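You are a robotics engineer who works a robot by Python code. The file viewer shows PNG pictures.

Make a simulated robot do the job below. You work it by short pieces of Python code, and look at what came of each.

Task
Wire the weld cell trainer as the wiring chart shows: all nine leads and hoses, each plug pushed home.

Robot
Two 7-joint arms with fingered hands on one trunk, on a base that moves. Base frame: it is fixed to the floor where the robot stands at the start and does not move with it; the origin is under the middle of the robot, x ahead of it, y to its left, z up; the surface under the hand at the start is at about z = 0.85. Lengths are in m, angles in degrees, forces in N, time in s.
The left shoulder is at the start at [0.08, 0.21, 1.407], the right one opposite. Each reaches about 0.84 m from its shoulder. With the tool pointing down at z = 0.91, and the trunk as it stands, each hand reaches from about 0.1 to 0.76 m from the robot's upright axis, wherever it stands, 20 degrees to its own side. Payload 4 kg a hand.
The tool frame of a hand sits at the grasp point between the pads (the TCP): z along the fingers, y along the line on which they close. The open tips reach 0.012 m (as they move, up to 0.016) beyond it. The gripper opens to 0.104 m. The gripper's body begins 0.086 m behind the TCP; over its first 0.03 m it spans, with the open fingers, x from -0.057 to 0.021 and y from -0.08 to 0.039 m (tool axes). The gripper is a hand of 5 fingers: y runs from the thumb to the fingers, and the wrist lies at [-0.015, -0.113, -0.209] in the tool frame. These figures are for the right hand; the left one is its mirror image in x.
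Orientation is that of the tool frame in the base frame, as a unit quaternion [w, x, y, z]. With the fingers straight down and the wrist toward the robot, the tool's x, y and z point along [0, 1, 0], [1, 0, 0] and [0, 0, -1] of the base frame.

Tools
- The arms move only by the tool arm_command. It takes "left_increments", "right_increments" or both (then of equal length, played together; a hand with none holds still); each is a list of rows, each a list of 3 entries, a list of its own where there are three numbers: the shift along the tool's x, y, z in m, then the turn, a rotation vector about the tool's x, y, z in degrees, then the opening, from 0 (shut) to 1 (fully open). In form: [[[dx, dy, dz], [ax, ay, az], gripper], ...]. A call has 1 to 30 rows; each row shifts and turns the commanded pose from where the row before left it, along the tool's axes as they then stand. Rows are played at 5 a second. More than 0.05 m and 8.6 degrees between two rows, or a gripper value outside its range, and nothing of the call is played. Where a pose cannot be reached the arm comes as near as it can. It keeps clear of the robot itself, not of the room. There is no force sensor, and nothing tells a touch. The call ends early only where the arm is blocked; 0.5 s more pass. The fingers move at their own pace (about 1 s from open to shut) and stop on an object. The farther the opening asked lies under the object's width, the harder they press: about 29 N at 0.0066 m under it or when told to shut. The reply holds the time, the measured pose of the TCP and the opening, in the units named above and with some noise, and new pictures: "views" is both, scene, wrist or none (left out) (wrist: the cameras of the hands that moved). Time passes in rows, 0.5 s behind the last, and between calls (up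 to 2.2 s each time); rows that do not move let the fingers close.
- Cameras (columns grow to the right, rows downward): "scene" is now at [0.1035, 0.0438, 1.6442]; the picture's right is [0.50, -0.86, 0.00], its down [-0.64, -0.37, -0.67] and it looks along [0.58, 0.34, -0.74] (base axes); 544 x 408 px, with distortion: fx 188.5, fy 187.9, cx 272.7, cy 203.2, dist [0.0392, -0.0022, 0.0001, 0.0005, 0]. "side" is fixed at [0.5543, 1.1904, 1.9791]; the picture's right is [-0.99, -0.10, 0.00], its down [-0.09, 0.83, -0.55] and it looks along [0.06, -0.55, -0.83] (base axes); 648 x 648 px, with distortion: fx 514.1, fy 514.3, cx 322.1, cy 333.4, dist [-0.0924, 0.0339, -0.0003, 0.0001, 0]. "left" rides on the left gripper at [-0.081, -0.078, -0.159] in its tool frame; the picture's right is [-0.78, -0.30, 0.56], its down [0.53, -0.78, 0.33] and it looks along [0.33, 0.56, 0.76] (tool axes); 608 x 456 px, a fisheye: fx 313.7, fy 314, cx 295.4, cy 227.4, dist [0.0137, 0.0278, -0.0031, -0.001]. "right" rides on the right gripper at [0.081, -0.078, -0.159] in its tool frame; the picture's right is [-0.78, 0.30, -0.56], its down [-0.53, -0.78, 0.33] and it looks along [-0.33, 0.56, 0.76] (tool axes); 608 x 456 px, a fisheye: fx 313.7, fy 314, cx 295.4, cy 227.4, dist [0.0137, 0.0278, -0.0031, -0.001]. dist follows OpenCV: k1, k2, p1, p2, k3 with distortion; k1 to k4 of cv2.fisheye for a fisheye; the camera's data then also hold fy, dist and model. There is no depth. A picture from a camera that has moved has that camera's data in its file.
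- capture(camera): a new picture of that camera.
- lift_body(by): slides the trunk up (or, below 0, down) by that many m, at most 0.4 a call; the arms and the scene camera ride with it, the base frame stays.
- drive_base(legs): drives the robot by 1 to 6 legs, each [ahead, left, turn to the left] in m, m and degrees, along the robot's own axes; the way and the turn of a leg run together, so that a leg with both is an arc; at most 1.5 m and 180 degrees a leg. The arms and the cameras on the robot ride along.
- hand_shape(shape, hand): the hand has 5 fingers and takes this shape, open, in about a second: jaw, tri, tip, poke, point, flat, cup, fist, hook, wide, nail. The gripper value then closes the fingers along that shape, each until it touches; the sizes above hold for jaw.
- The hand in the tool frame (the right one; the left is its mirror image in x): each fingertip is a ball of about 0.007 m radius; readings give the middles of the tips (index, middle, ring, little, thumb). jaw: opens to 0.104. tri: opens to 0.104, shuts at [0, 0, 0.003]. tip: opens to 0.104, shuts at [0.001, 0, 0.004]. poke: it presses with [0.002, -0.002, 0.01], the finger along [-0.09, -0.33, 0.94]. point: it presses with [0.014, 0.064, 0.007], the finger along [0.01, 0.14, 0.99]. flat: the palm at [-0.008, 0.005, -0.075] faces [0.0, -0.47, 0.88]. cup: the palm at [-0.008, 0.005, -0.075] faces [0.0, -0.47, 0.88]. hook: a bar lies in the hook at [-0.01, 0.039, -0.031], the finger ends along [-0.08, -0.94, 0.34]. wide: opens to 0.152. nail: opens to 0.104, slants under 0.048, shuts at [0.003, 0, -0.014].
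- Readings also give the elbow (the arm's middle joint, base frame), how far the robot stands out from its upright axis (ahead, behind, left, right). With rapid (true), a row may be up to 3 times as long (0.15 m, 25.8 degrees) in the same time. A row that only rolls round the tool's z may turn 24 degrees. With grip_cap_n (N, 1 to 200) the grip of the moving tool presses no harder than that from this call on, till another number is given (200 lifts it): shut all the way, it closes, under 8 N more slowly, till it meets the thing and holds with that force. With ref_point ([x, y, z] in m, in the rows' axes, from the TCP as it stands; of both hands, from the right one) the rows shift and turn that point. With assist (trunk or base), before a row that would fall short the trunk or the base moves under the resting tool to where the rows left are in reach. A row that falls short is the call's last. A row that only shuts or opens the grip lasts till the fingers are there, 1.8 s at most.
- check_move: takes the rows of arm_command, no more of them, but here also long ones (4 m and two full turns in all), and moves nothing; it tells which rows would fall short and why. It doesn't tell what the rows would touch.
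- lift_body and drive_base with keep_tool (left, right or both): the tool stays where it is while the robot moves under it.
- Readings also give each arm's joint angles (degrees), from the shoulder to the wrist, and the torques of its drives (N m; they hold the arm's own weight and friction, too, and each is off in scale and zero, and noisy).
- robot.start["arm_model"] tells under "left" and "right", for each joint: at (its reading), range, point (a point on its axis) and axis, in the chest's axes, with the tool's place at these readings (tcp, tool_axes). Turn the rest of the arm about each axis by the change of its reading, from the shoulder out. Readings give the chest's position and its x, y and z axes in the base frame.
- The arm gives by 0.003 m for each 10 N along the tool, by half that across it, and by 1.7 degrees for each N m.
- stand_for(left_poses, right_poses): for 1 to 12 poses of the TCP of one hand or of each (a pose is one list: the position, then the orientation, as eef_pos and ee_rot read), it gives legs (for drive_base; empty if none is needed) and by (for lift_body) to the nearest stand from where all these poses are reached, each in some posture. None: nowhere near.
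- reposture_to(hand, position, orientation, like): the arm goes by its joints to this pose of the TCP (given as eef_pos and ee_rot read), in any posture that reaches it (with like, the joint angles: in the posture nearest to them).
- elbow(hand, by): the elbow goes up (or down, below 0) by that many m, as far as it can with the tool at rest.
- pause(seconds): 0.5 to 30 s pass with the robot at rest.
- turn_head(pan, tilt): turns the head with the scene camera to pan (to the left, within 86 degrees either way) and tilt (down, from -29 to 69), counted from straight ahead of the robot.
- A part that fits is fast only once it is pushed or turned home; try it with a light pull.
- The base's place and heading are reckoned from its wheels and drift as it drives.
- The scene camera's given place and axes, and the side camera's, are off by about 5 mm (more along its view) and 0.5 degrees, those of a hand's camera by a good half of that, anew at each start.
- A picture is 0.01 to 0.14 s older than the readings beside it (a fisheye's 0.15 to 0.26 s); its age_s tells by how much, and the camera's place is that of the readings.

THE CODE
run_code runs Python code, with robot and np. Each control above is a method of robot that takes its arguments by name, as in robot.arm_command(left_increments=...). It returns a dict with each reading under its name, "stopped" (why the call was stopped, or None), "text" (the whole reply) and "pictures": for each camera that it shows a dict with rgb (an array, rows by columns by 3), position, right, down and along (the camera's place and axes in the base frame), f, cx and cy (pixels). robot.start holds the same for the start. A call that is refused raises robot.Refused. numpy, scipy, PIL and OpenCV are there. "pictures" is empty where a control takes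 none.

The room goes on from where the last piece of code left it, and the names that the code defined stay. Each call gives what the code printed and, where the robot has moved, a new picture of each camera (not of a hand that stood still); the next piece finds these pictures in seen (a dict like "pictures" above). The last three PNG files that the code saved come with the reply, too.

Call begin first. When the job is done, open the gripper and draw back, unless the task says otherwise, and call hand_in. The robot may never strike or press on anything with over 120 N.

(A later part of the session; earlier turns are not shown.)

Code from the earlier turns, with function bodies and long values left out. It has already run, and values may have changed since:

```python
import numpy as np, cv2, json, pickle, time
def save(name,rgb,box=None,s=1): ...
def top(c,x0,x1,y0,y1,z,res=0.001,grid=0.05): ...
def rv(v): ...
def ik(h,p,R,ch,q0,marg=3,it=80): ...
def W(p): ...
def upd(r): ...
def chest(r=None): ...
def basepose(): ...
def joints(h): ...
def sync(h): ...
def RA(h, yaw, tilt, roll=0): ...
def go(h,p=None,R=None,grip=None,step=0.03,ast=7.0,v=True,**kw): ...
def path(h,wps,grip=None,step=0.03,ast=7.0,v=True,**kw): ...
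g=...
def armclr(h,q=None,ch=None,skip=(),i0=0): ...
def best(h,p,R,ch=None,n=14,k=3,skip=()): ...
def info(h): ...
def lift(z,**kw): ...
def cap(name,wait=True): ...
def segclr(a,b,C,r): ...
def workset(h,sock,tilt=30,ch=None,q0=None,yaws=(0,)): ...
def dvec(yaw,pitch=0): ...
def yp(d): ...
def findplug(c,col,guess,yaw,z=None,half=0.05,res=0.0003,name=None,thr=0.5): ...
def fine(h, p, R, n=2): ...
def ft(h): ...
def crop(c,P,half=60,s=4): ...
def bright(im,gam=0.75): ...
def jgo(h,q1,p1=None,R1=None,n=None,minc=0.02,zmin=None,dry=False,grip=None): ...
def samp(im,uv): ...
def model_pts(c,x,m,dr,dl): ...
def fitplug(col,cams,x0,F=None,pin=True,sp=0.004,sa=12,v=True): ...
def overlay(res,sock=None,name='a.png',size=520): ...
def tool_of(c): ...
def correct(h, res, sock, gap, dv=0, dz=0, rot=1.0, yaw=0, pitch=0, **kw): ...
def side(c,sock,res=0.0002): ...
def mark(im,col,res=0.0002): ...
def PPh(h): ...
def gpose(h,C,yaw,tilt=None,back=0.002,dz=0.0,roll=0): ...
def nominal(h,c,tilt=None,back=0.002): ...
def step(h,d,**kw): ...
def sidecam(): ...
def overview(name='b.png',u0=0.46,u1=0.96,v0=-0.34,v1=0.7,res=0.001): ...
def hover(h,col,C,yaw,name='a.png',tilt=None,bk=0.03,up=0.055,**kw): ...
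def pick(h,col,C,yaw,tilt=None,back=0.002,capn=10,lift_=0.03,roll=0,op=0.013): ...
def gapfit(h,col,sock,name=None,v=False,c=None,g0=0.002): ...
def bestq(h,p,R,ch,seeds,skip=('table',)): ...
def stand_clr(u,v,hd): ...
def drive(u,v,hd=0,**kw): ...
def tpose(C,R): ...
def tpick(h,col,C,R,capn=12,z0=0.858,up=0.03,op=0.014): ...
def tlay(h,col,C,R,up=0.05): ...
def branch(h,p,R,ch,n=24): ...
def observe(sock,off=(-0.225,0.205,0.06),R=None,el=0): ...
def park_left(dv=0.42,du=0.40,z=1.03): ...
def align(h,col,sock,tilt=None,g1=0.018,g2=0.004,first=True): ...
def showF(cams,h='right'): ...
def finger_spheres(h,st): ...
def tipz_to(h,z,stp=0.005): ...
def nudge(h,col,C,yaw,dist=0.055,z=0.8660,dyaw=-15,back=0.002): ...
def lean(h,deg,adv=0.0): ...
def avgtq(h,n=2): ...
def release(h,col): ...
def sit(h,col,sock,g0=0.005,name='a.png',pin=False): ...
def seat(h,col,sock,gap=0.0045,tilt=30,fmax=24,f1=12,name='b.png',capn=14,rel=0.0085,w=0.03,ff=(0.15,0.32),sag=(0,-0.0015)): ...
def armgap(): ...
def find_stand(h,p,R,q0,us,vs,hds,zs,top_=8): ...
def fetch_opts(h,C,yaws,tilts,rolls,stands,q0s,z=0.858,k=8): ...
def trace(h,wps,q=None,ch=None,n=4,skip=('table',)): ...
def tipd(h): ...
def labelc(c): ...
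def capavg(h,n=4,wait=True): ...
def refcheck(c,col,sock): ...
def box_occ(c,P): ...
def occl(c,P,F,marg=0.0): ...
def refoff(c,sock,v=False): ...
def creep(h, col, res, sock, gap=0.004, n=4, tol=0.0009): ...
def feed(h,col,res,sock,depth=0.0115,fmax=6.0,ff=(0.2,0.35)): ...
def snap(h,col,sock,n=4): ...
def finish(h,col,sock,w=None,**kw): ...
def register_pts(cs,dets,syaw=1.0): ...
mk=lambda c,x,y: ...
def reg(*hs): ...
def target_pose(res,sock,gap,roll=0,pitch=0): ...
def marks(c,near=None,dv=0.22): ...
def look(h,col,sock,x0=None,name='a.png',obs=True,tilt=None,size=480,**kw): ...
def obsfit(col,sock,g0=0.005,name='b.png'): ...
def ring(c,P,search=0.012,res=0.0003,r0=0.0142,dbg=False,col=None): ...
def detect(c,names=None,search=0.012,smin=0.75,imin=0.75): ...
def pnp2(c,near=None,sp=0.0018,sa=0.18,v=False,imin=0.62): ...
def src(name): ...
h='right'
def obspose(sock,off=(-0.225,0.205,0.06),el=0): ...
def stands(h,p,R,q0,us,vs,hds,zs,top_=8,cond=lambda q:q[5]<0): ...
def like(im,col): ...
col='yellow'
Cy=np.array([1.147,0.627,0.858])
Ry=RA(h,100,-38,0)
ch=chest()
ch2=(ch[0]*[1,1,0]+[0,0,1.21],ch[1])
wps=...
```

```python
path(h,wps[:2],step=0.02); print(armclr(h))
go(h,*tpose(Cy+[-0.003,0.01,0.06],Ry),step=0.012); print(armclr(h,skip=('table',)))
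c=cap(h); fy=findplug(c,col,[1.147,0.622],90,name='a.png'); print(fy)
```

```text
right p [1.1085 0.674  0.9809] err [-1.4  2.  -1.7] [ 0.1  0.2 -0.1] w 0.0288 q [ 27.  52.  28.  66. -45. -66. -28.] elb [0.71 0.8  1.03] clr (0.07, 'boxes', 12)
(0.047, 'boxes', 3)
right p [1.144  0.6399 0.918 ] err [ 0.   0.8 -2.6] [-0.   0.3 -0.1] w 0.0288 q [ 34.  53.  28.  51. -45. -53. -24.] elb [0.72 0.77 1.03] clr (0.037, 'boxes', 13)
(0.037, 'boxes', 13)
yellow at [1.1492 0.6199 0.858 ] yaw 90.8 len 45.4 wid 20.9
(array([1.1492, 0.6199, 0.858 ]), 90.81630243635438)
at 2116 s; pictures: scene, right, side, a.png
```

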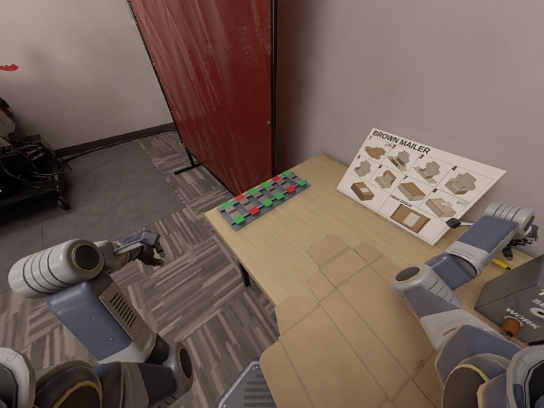

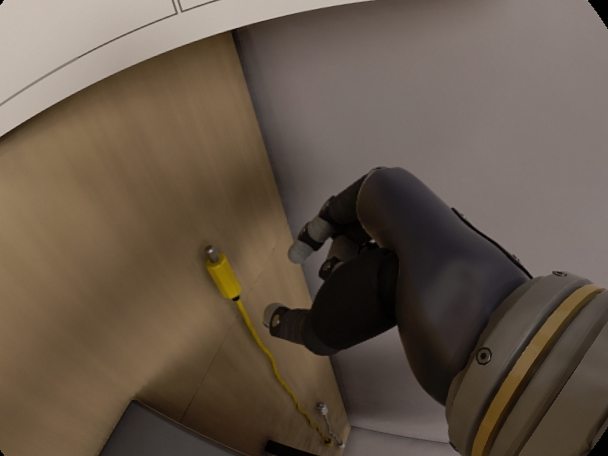

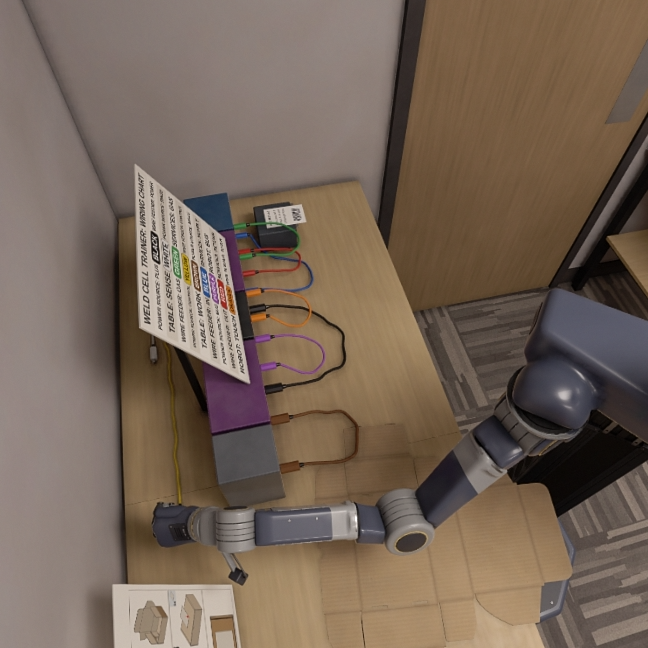

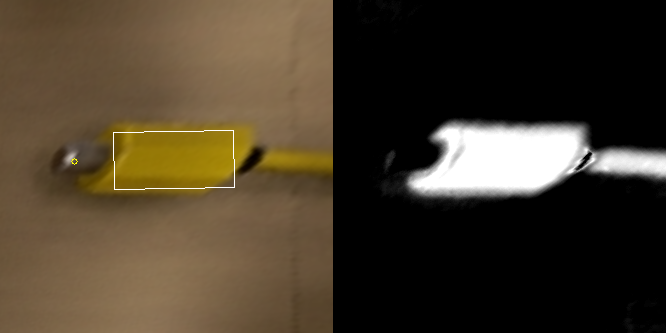

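```python
Cy=np.array([1.1485,0.6255,0.858]); tpick(h,col,Cy,Ry,capn=12); print(tipd(h),armclr(h,skip=('table',)))
c=cap(h); save('a.png',bright(cv2.resize(np.asarray(c['rgb'])[190:380,190:400],None,fx=3,fy=3,interpolation=cv2.INTER_CUBIC)))
```

```text
dz -0.001 [ 1.7 -1.  -3.2] [0.8583 0.8598]
held (0.0107, [0.0013, 0.0121, 0.0042], [0.0, -0.0136, 0.0037])
lifted (0.0093, [0.0013, 0.0121, 0.0042], [-0.0002, -0.014, 0.0029])
0.0262 (0.024, 'boxes', 13)
at 2126 s; pictures: scene, right, side, a.png
```

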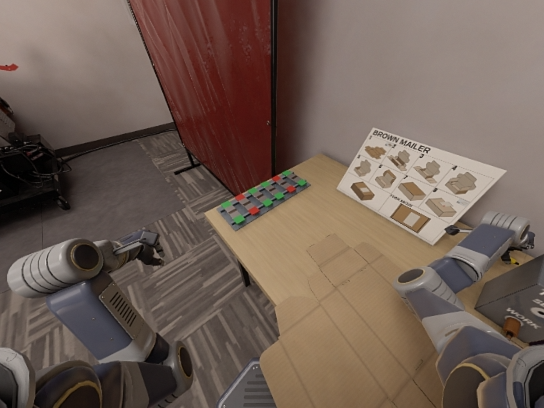

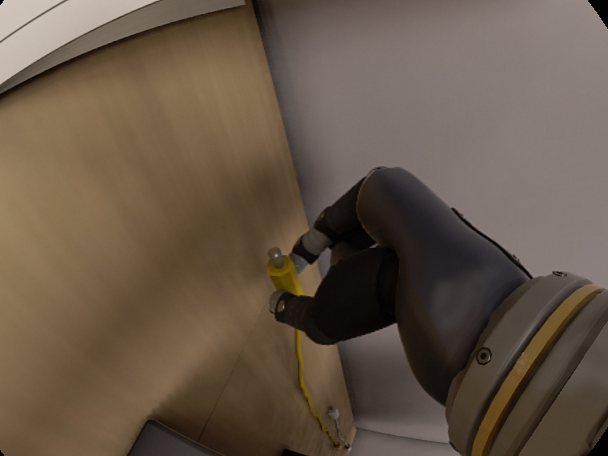

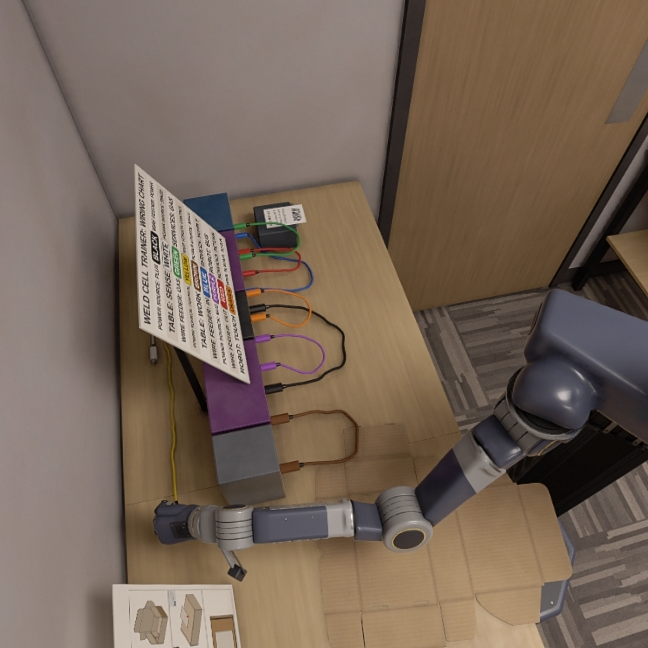

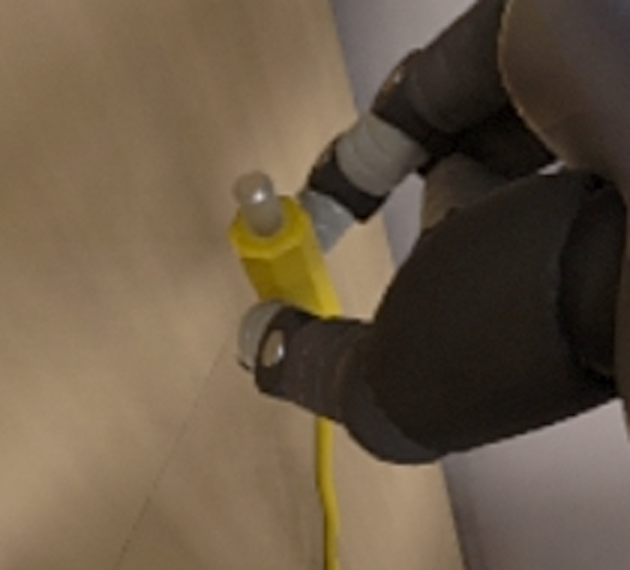

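```python
wps=[tpose([1.148,0.64,0.95],Ry),tpose([1.135,0.655,1.05],Ry),tpose([1.125,0.665,1.16],Ry)]
trace(h,wps); path(h,wps,step=0.012); print(tipd(h))
lift(1.40); print(tipd(h)); c=sidecam(); save('a.png',c['rgb'])
if tipd(h)>0.02: lift(1.575); info(h); print(tipd(h))
```

```text
[1.148 0.642 0.953] [ 33.  57.  30.  52. -46. -56. -26.] 0.0 (0.048, 'boxes', 12)
   [1.135 0.657 1.053] [ 30.  64.  28.  59. -47. -69. -32.] 0.0 (0.065, 'boxes', 3)
   [1.125 0.667 1.163] [ 30.  78.  26.  57. -49. -80. -36.] 0.0 (0.107, 'bwall', 1)
right p [1.1227 0.6669 1.165 ] err [-2.3 -0.2  2.4] [-0.2 -0.3 -0. ] w 0.01 q [ 31.  77.  25.  58. -49. -80. -36.] elb [0.77 0.81 1.14] clr (0.17, 'bwall', 12)
0.0262
chest [0.2922 0.7764 1.3995] []
0.0262
chest [0.291  0.7772 1.4637] ['right hand out of reach, approached as far as the arm can: row 1']
right p [1.1245 0.6658 1.4085] err [0. 0. 0.] [0. 0. 0.] w 0.01 q [ 31.  77.  25.  58. -49. -80. -36.] elb [0.77 0.8  1.38] clr (0.171, 'bwall', 12)
0.0262
at 2135 s; pictures: scene, right, left, side, a.png
```

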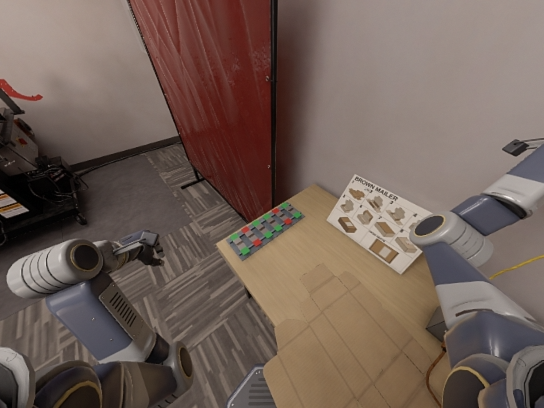

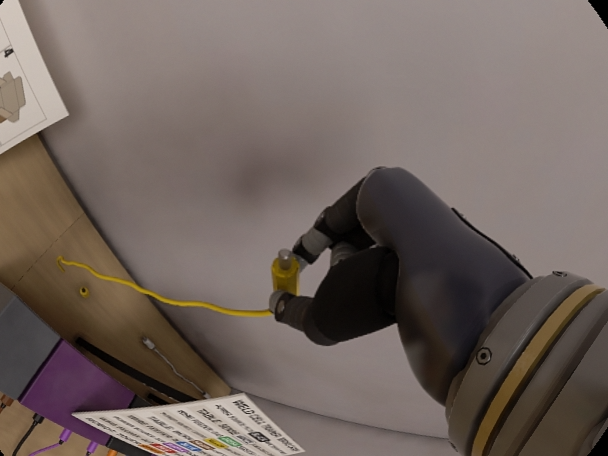

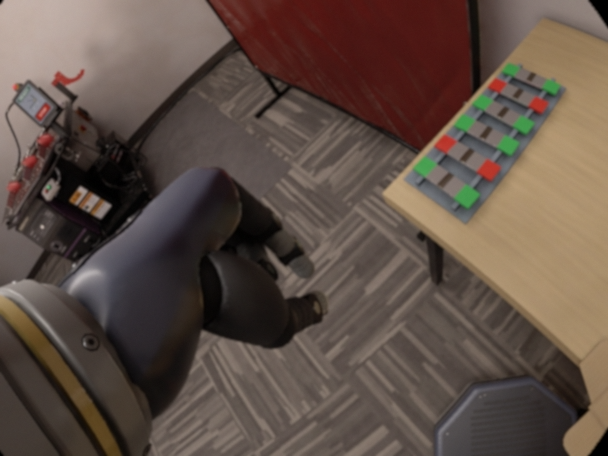

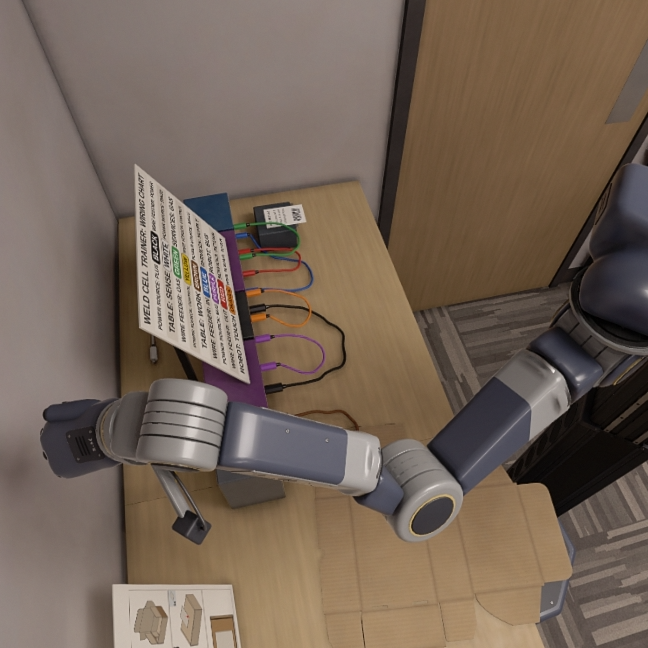

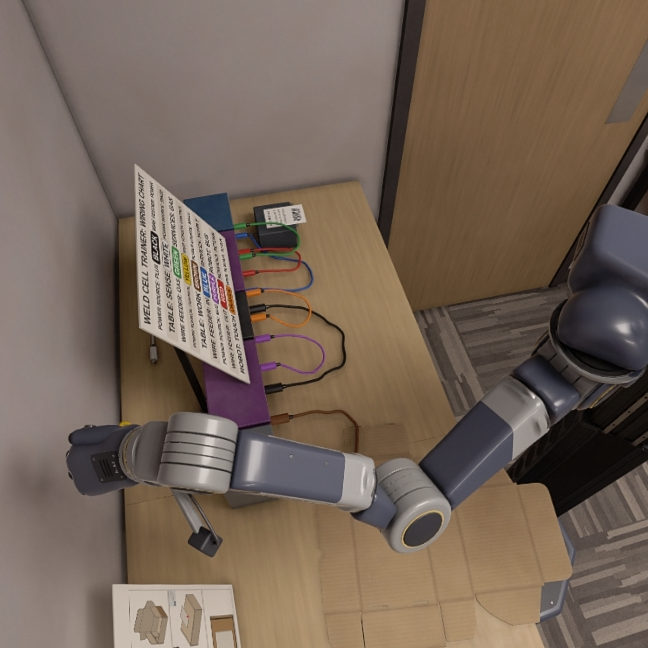

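```python
wps=[tpose([1.115,0.69,1.47],RA(h,100,-34)),tpose([1.10,0.735,1.535],RA(h,100,-30))]
trace(h,wps); path(h,wps,step=0.008); upd(robot.pause(seconds=2)); print(tipd(h))
r=robot.turn_head(pan=-45,tilt=35); upd(r)
```

```text
[1.115 0.692 1.473] [ 30.  88.  25.  51. -50. -87. -34.] 0.0 (0.117, 'bwall', 1)
   [1.1   0.737 1.538] [ 28. 100.  24.  41. -52. -92. -28.] 0.0 (0.131, 'bwall', 1)
right p [1.0984 0.7372 1.5383] err [-1.6  0.5  0.5] [-0.2  0.3 -0.1] w 0.01 q [ 28. 100.  23.  41. -51. -93. -28.] elb [0.78 0.82 1.5 ] clr (0.192, 'bwall', 12)
0.0262
at 2146 s; pictures: scene, right, side
```

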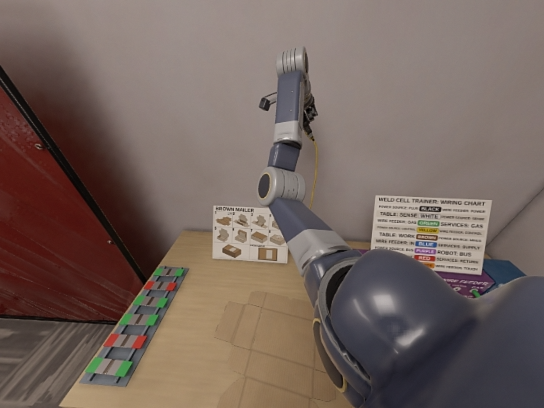

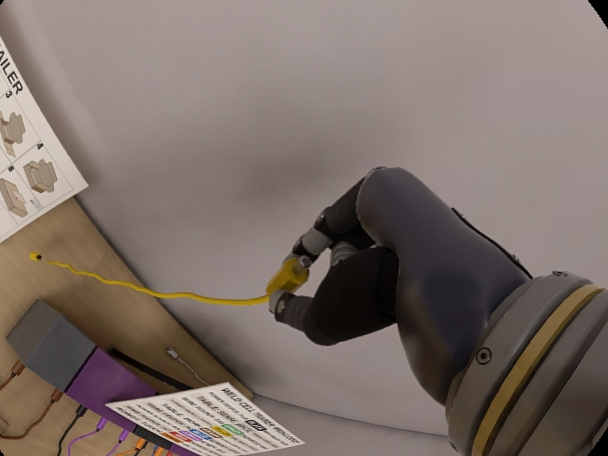

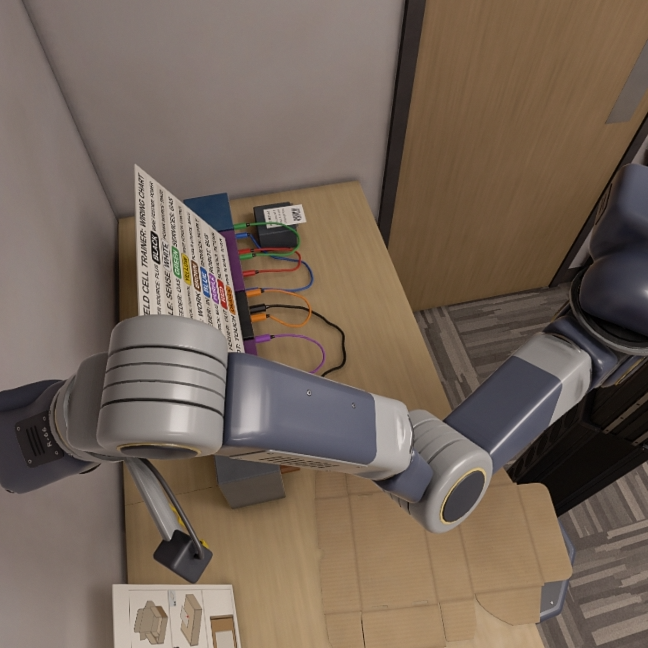

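```python
wps=[tpose([1.00,0.745,1.54],RA(h,95,-28,-15)),tpose([0.90,0.745,1.54],RA(h,90,-25,-32)),tpose([0.82,0.745,1.54],RA(h,90,-22,-42))]
trace(h,wps)
c0,C0=chest(); b=basepose()
for hd in (0,20):
  for dv in (0.0,0.2):
    for roll in (-30,-45,-55):
        Q=rv([0,0,hd-b[2]]); ch=(np.array([0.06,dv,1.46]),Q@C0); p,R=tpose([0.61,0.0,1.53],RA(h,90,-20,roll))
        q,e=ik(h,p,R,ch,[10,70,23,95,-30,-100,-28],marg=8); print(hd,dv,roll,q.round(0),round(e,4))
```

```text
[0.999 0.747 1.543] [  17.   85.   17.   83.  -55. -100.  -32.] 0.0 (0.241, 'bwall', 1)
   [0.899 0.746 1.543] [   9.   73.    9.  114.  -62. -103.  -32.] 0.0 (0.35, 'bwall', 0)
   [0.818 0.746 1.542] [   3.   70.   -1.  131.  -70. -108.  -37.] 0.0 (0.408, 'boxes', 23)
0 0.0 -30 [ -42.   76.   -4.   81.  -53. -101.    3.] 0.0
0 0.0 -45 [-37.  66. -13.  91. -54. -93.  12.] 0.0
0 0.0 -55 [-37.  58. -15.  95. -61. -84.  18.] 0.0
0 0.2 -30 [ -21.   73.    6.  103.  -37. -104.  -21.] 0.0
0 0.2 -45 [-20.  61.   4. 114. -34. -90. -14.] 0.0001
0 0.2 -55 [-21.  51.   5. 119. -34. -76.  -9.] 0.0
20 0.0 -30 [ -28.   73.   -1.   98.  -62. -107.   -9.] 0.0
20 0.0 -45 [-24.  62. -10. 107. -62. -98.  -0.] 0.0
20 0.0 -55 [-25.  53. -10. 112. -66. -87.   6.] 0.0001
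20 0.2 -30 [ -11.   78.   19.  116.  -49. -107.  -42.] 0.0
20 0.2 -45 [  -2.   64.   11.  128.  -34. -100.  -28.] 0.0
20 0.2 -55 [ -4.  53.  13. 134. -31. -86. -23.] 0.0
at 2146 s; pictures: none, as the robot has not moved
```

```python
path(h,[tpose([1.00,0.745,1.545],RA(h,95,-28,-17)),tpose([0.90,0.745,1.545],RA(h,90,-25,-38))],step=0.008,ast=3); print(tipd(h))
upd(robot.turn_head(pan=-20,tilt=40))
b=basepose(); drive(0.07,0.775,b[2]); print(tipd(h)); info(h)
drive(0.07,0.775,5,keep_tool='right'); print(tipd(h)); info(h); info('left')
```

```text
right p [0.897  0.7482 1.5482] err [-1.4  1.8  0.7] [-0.   0.3 -0.2] w 0.01 q [  8.  69.   9. 118. -61. -98. -30.] elb [0.7  0.89 1.34] clr (0.392, 'boxes', 23)
0.0262
base [ 0.0715  0.7782 50.3849] (0.044, 'card') []
0.0262
right p [0.6732 0.7509 1.5479] err [0. 0. 0.] [0. 0. 0.] w 0.01 q [  8.  69.   9. 118. -61. -98. -30.] elb [0.48 0.89 1.34] clr (0.423, 'card', 23)
base [0.0651 0.7712 3.8849] (0.23, 'leg') []
0.0268
right p [0.6765 0.7383 1.5514] err [0. 0. 0.] [0. 0. 0.] w 0.009 q [-30.  73.  -8.  82. -53. -93.   5.] elb [0.4  0.72 1.36] clr (0.441, 'card', 23)
left p [0.4242 1.1024 1.232 ] err [0. 0. 0.] [0. 0. 0.] w 0.0087 q [  16.   15.   16.  133.   12. -112.   -1.] elb [0.19 1.   1.17] clr (0.288, 'card', 23)
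at 2166 s; pictures: scene, right, left, side
```

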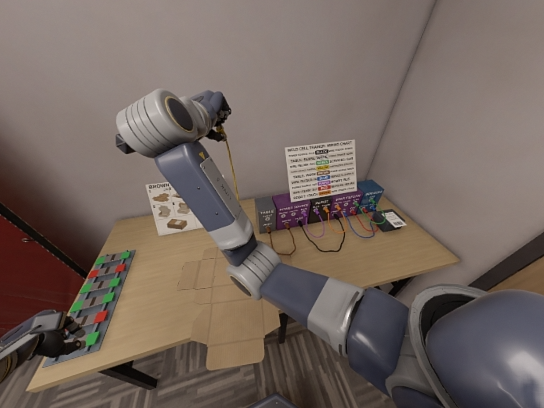

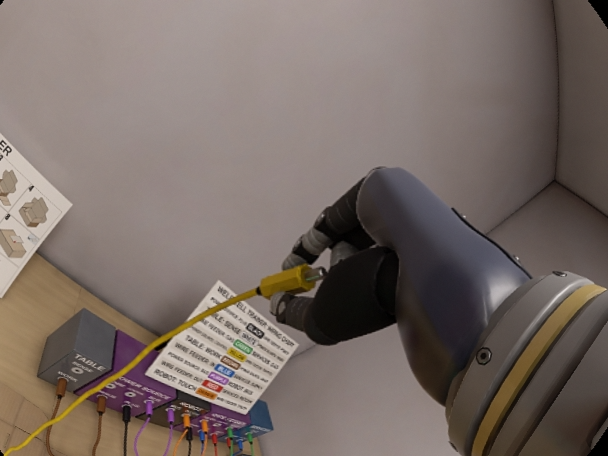

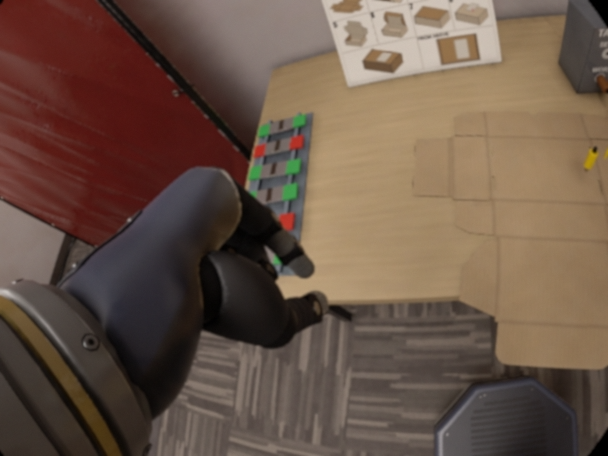

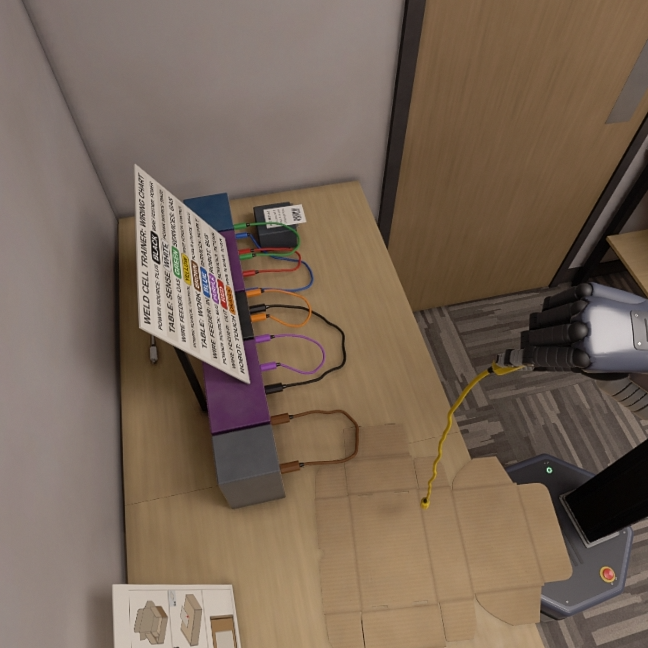

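```python
drive(0.10,0.775,basepose()[2],keep_tool='right')
wps=[tpose([0.625,0.60,1.545],RA(h,90,-22,-42))]; trace(h,wps); path(h,wps,step=0.008,ast=3); print(tipd(h))
drive(0.10,0.42,basepose()[2]); upd(robot.pause(seconds=2)); print(tipd(h)); info(h); info('left'); upd(robot.turn_head(pan=0,tilt=45))
```

```text
base [0.1023 0.7766 3.5849] (0.202, 'leg') []
   [0.623 0.601 1.547] [ -21.   65.    0.  118.  -42. -100.  -18.] 0.0 (0.403, 'card', 23)
right p [0.6263 0.5987 1.5459] err [ 3.1 -2.5 -1.5] [-0.1 -0.   0.1] w 0.0101 q [ -20.   64.    0.  118.  -42. -100.  -18.] elb [0.43 0.68 1.32] clr (0.402, 'card', 23)
0.0266
base [0.1017 0.414  3.9849] (0.091, 'bench') []
0.025
right p [0.6317 0.24   1.5467] err [0.5 2.5 1.4] [-0.1  0.  -0.1] w 0.0098 q [ -20.   65.    0.  118.  -42. -100.  -19.] elb [0.44 0.32 1.32] clr (0.409, 'table', 23)
left p [0.4609 0.7458 1.2316] err [-0.2  2.1  1. ] [-0.2 -0.2  0. ] w 0.0087 q [  16.   15.   16.  133.   12. -112.   -1.] elb [0.23 0.64 1.17] clr (0.274, 'card', 23)
at 2181 s; pictures: scene, right, left, side
```

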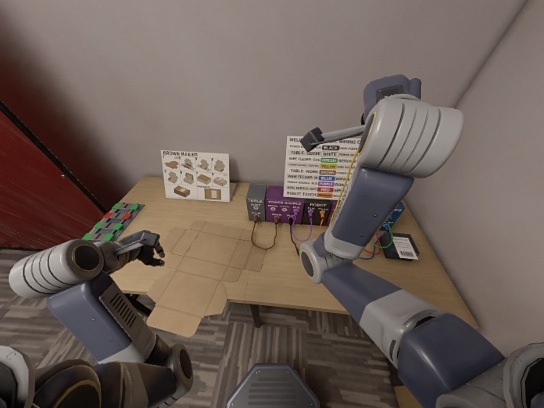

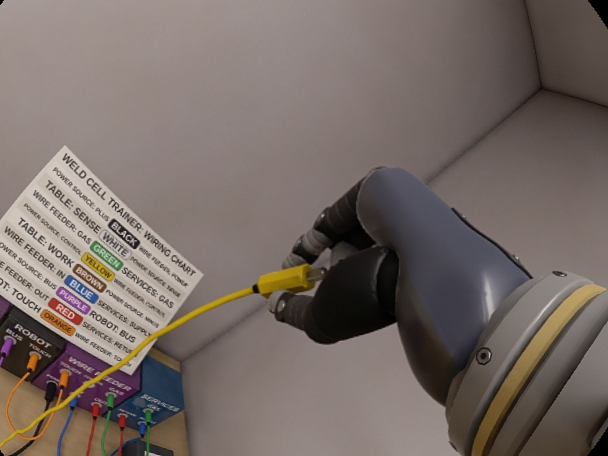

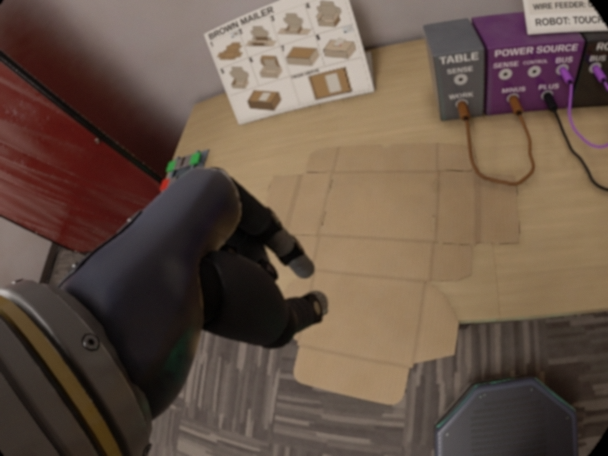

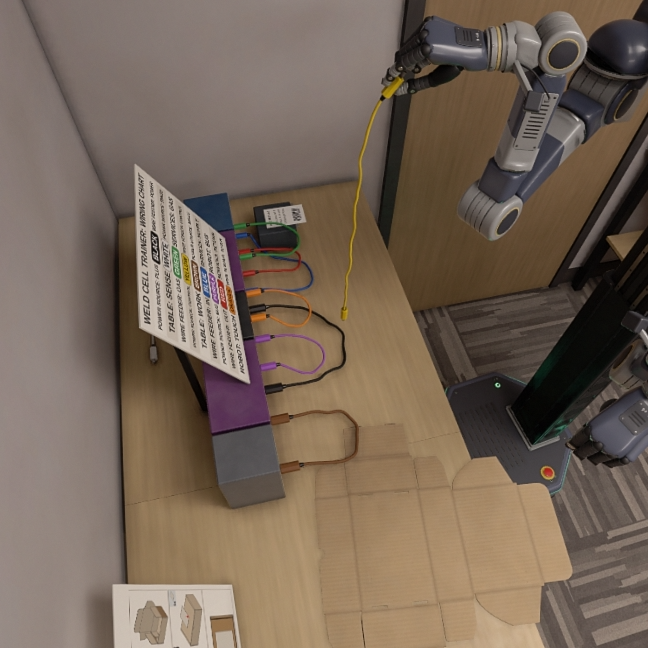

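```python
reg('left'); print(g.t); info(h)
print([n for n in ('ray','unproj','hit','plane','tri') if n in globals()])
for n in ('ray','hit','tri'):
    s=src(n)
    if s: print(s[1])
c=sidecam(); save('a.png',top(c,0.46,0.96,-0.34,0.7,0.94))
```

```text
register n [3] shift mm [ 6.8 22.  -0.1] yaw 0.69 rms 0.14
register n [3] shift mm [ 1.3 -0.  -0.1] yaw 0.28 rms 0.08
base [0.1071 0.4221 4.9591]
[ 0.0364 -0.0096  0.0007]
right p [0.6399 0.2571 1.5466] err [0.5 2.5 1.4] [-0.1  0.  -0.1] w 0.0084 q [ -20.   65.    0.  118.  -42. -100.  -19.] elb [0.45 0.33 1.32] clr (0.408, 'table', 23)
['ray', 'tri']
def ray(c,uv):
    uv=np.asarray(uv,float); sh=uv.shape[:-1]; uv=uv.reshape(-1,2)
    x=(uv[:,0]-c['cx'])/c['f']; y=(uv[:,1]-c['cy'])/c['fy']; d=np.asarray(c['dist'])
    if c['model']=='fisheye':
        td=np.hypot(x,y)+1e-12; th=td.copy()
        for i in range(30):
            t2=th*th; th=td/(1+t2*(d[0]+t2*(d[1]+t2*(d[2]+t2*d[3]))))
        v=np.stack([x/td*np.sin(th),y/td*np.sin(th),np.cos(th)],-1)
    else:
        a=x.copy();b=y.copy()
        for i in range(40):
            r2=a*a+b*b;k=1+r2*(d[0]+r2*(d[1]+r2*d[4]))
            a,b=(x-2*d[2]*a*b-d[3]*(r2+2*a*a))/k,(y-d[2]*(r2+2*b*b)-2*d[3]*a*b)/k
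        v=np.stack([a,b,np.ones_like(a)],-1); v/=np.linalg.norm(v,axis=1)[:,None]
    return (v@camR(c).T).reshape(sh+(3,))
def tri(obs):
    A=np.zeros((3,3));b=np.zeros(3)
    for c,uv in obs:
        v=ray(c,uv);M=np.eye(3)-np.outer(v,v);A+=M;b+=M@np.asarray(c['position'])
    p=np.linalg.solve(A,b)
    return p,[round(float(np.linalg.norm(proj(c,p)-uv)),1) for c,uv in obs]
at 2187 s; pictures: scene, side, a.png
```

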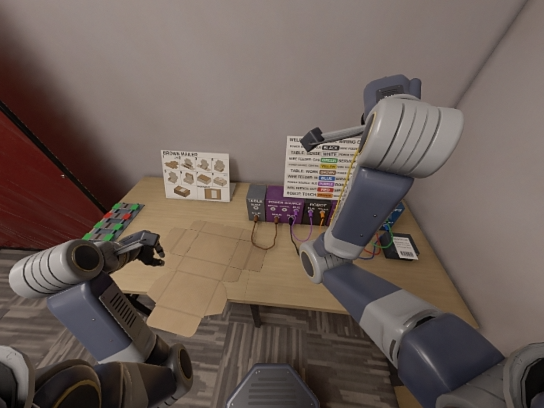

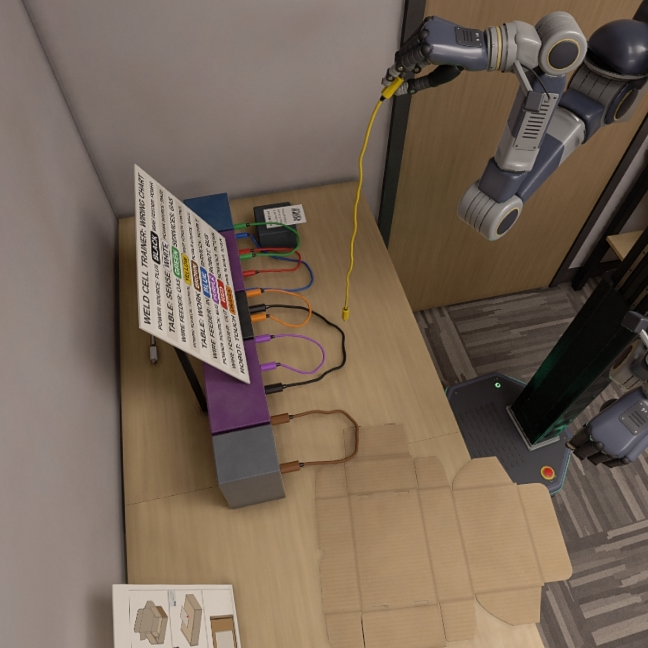

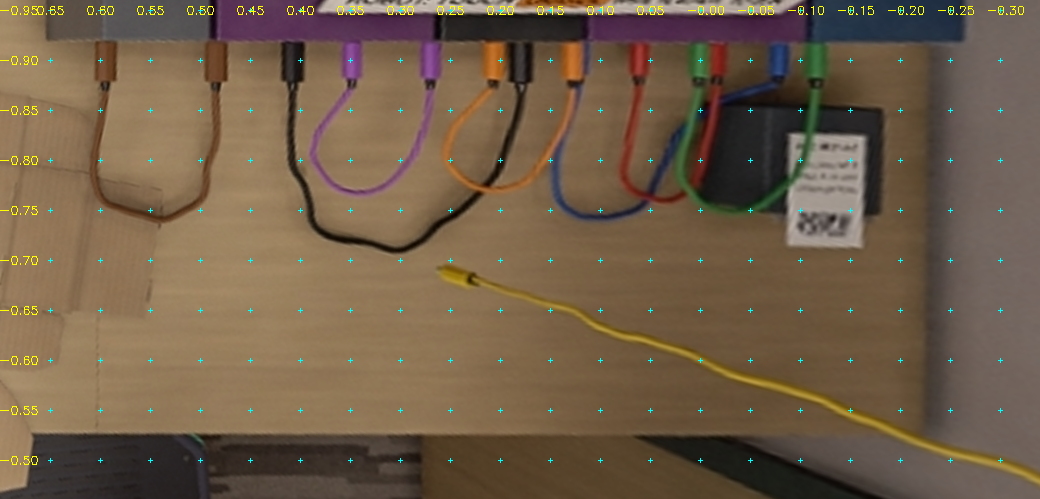

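```python
v0=-0.085; L=0.60
def arcpt(th):
    k=1-0.15*np.sin(np.radians(2*th))**2
    return np.array([0.565+0.05*th/90,v0+L*k*np.sin(np.radians(th))*0.985,0.875+L*k*np.cos(np.radians(th))])
arc=[(np.array([0.565,v0,1.545]),-42,-22)]+[(arcpt(t),-40*max(0,1-t/70),-22) for t in (3,12,25,38,50,62,74,84)]
c0,C0=chest(); b=basepose(); q=joints(h)
for P,roll,tl in arc:
    ch=(np.array([0.075,0.32,1.46 if P[2]>1.2 else 1.36]),rv([0,0,-b[2]])@C0); p,R=tpose(P,RA(h,90,tl,roll)); q,e=ik(h,p,R,ch,q,marg=6); print(P.round(3),round(roll),q.round(0),round(e,4),armclr(h,q,ch,(),14))
```

```text
[ 0.565 -0.085  1.545] -42 [   4.   74.   28.  117.   -8. -103.  -45.] 0.0 (0.243, 'rwall', 14)
[ 0.567 -0.054  1.473] -38 [ -3.  59.  29. 125.  -9. -99. -43.] 0.0 (0.274, 'rwall', 14)
[0.572 0.035 1.447] -33 [-16.  53.  18. 127. -26. -99. -32.] 0.0 (0.362, 'rwall', 14)
[0.579 0.143 1.371] -26 [-32.  40.  10. 121. -42. -95. -13.] 0.0 (0.347, 'table', 23)
[0.586 0.227 1.281] -18 [-41.  32.   7. 108. -48. -92.   6.] 0.0 (0.35, 'table', 23)
[0.593 0.302 1.205] -11 [-46.  34.   6.  90. -48. -91.  19.] 0.0 (0.355, 'table', 23)
[0.599 0.383 1.128] -5 [-50.  50.   6.  70. -48. -97.  23.] 0.0 (0.297, 'table', 23)
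[0.606 0.459 1.033] 0 [-53.  58.   6.  39. -46. -85.  41.] 0.0 (0.275, 'card', 15)
[0.612 0.499 0.937] 0 [-53.  65.   4.   8. -49. -68.  60.] 0.0133 (0.185, 'card', 15)
at 2187 s; pictures: none, as the robot has not moved
```

```python
drive(0.078,0.33,0,keep_tool='right'); print(tipd(h))
go(h,*tpose(arc[0][0],RA(h,90,-22,-42)),step=0.008,ast=3); upd(robot.pause(seconds=4)); print(tipd(h))
W_=[tpose(P,RA(h,90,tl,roll)) for P,roll,tl in arc]
path(h,[tpose([0.565,v0+0.005,1.50],RA(h,90,-22,-40))]+W_[1:4],step=0.008,ast=3); print(tipd(h)); overview()
```

```text
base [0.0806 0.326  0.1591] (0.067, 'bench') []
0.0261
right p [ 0.5627 -0.086   1.5511] err [-0.5 -2.2  3.6] [0.2 0.2 0.1] w 0.0099 q [   8.   74.   29.  118.   -5. -106.  -45.] elb [0.44 0.09 1.37] clr (0.235, 'rwall', 12)
0.0265
right p [0.5766 0.1433 1.3779] err [-1.2 -0.7  4.1] [-0.1 -0.1  0.2] w 0.0103 q [-29.  38.   9. 125. -40. -97. -14.] elb [0.31 0.21 1.22] clr (0.345, 'table', 23)
0.0254
at 2217 s; pictures: scene, right, left, side, b.png
```

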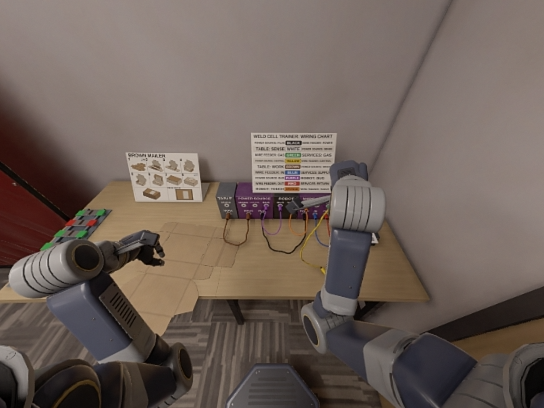

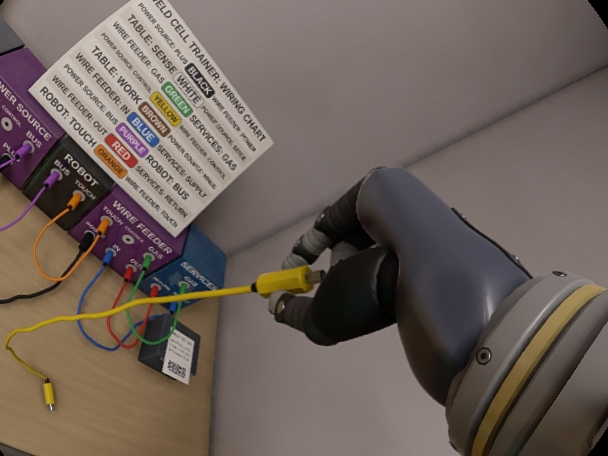

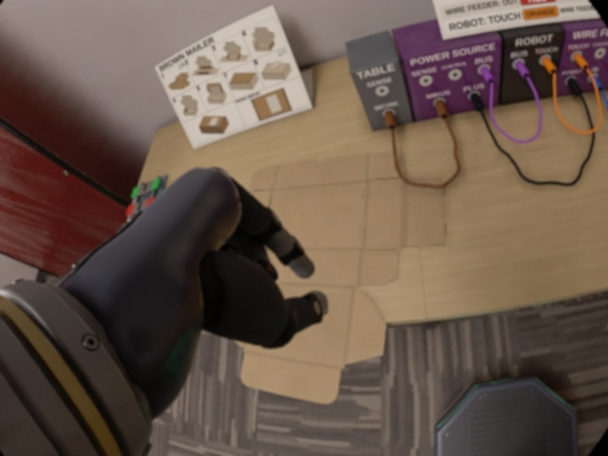

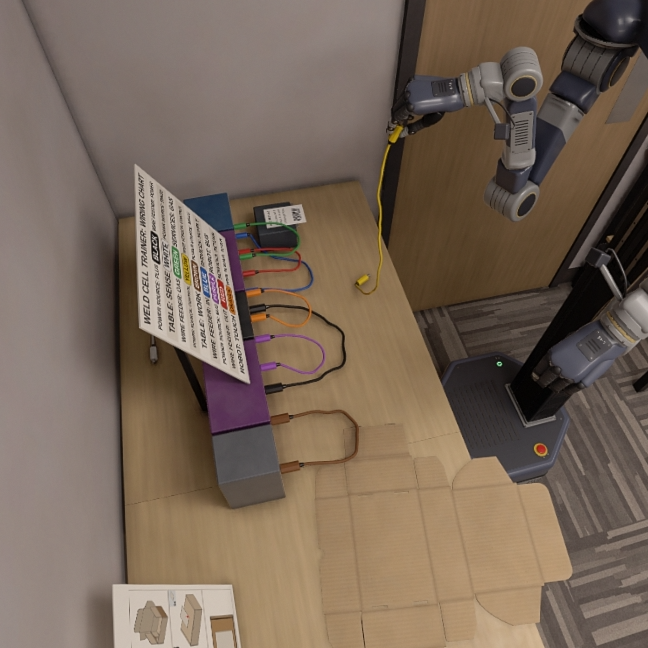

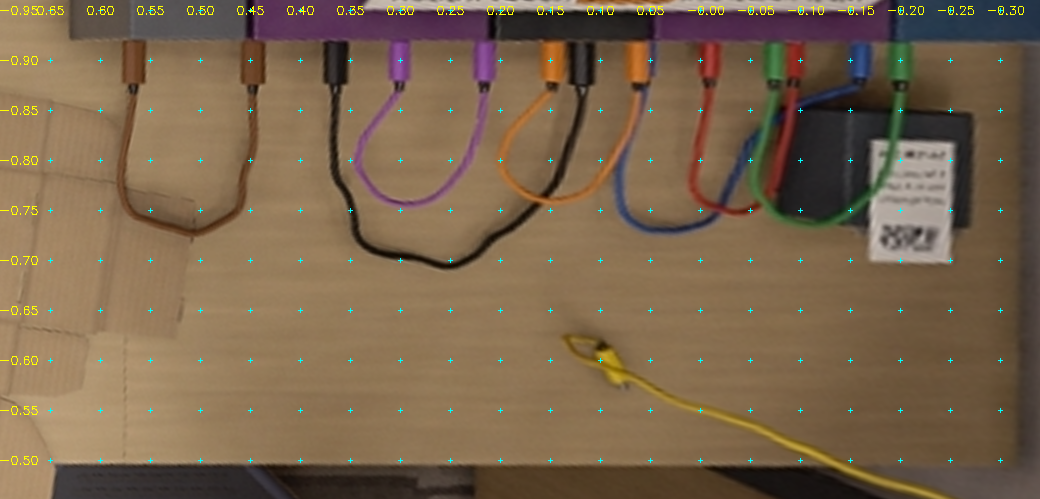

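```python
Rl=lambda roll:RA(h,90,-22,roll)
path(h,[tpose([0.575,0.11,1.46],Rl(-35)),tpose([0.57,0.06,1.53],Rl(-42)),tpose([0.57,-0.12,1.53],Rl(-44))],step=0.008,ast=3); upd(robot.pause(seconds=4)); print(tipd(h))
path(h,[tpose([0.57,-0.12,1.485],Rl(-42)),tpose([0.572,-0.10,1.45],Rl(-39)),tpose([0.575,-0.06,1.41],Rl(-35)),tpose([0.58,0.0,1.365],Rl(-30)),tpose([0.585,0.08,1.31],Rl(-24))],step=0.007,ast=3); print(tipd(h)); overview()
```

```text
right p [ 0.5666 -0.1216  1.5359] err [-1.5 -2.9  3.5] [ 0.2  0.2 -0.1] w 0.0094 q [   8.   72.   38.  115.   -1. -101.  -52.] elb [0.44 0.09 1.36] clr (0.199, 'rwall', 12)
0.0275
right p [0.5818 0.0791 1.3162] err [-2.2 -2.1  3.3] [-0.1  0.  -0. ] w 0.0097 q [-37.  28.  36. 126. -29. -82. -23.] elb [0.26 0.2  1.19] clr (0.35, 'table', 23)
0.0265
at 2243 s; pictures: scene, right, side, b.png
```

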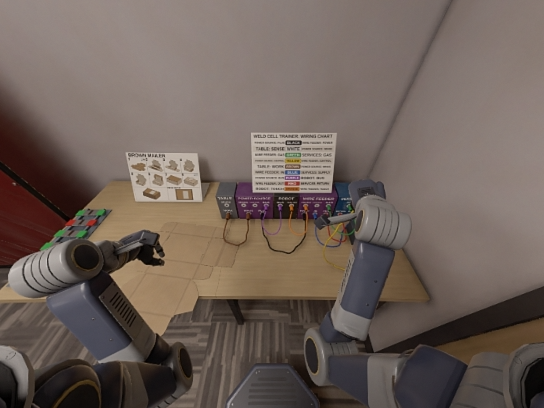

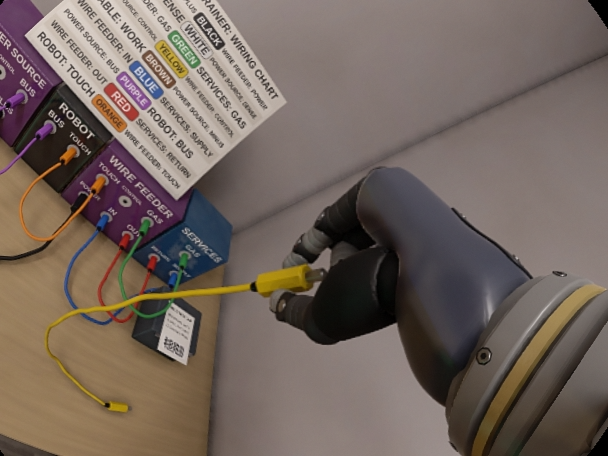

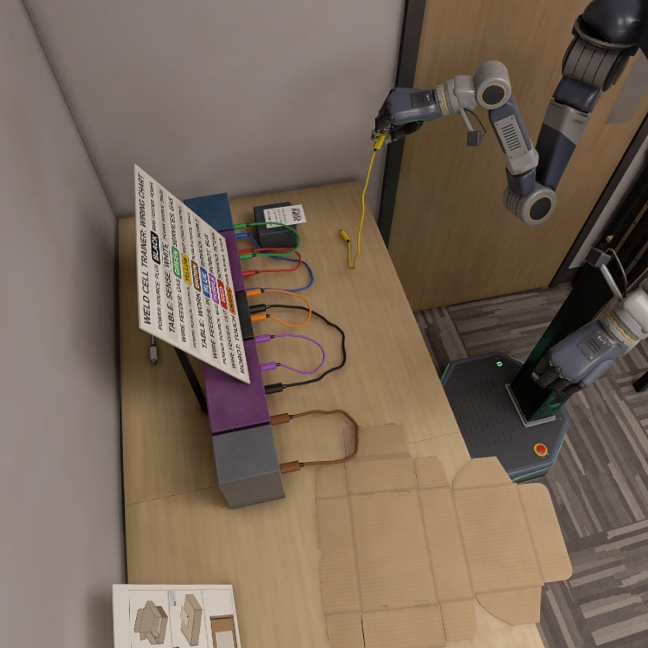

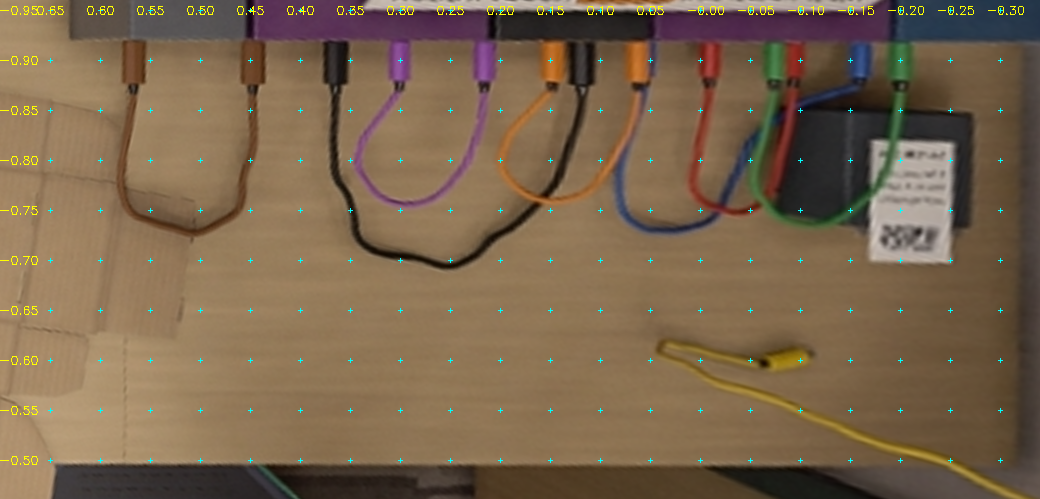

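```python
path(h,[tpose([0.59,0.18,1.225],Rl(-16)),tpose([0.60,0.27,1.14],Rl(-8))],step=0.008,ast=3); print(tipd(h))
drive(0.10,0.60,0,keep_tool='right'); lift(1.35,keep_tool='right'); print(tipd(h))
wps=[tpose([0.607,0.36,1.04],RA(h,90,-26,0)),tpose([0.612,0.43,0.955],RA(h,90,-32,0)),tpose([0.615,0.47,0.905],RA(h,90,-36,0))]
trace(h,wps+[tpose([0.615,0.48,0.862],RA(h,90,-36,0))]); path(h,wps,step=0.008,ast=3); print(tipd(h)); overview()
```

```text
right p [0.597  0.2675 1.1473] err [-2.8 -3.7  4.2] [-0.2 -0.   0.2] w 0.0117 q [-57.  25.  28.  92. -49. -80.  15.] elb [0.22 0.22 1.19] clr (0.369, 'table', 23)
0.0268
base [0.1061 0.6114 0.0591] (0.078, 'bench') []
chest [0.1054 0.6081 1.3526] []
0.0265
   [0.607 0.361 1.043] [-39.  21.  37. 105. -33. -80. -17.] 0.0 (0.216, 'card', 23)
   [0.612 0.432 0.958] [-49.  16.  32.  89. -46. -72.   7.] 0.0 (0.171, 'card', 15)
   [0.615 0.472 0.908] [-51.  19.  29.  74. -55. -69.  20.] 0.0 (0.108, 'card', 15)
   [0.615 0.482 0.865] [-51.  20.  29.  65. -58. -65.  28.] 0.0 (0.065, 'card', 15)
right p [0.6164 0.4722 0.9084] err [1.1 0.2 0.7] [-0.2  0.3  0.2] w 0.0094 q [-50.  18.  28.  75. -54. -70.  19.] elb [0.22 0.46 1.06] clr (0.108, 'card', 15)
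0.0265
at 2271 s; pictures: scene, right, left, side, b.png
```

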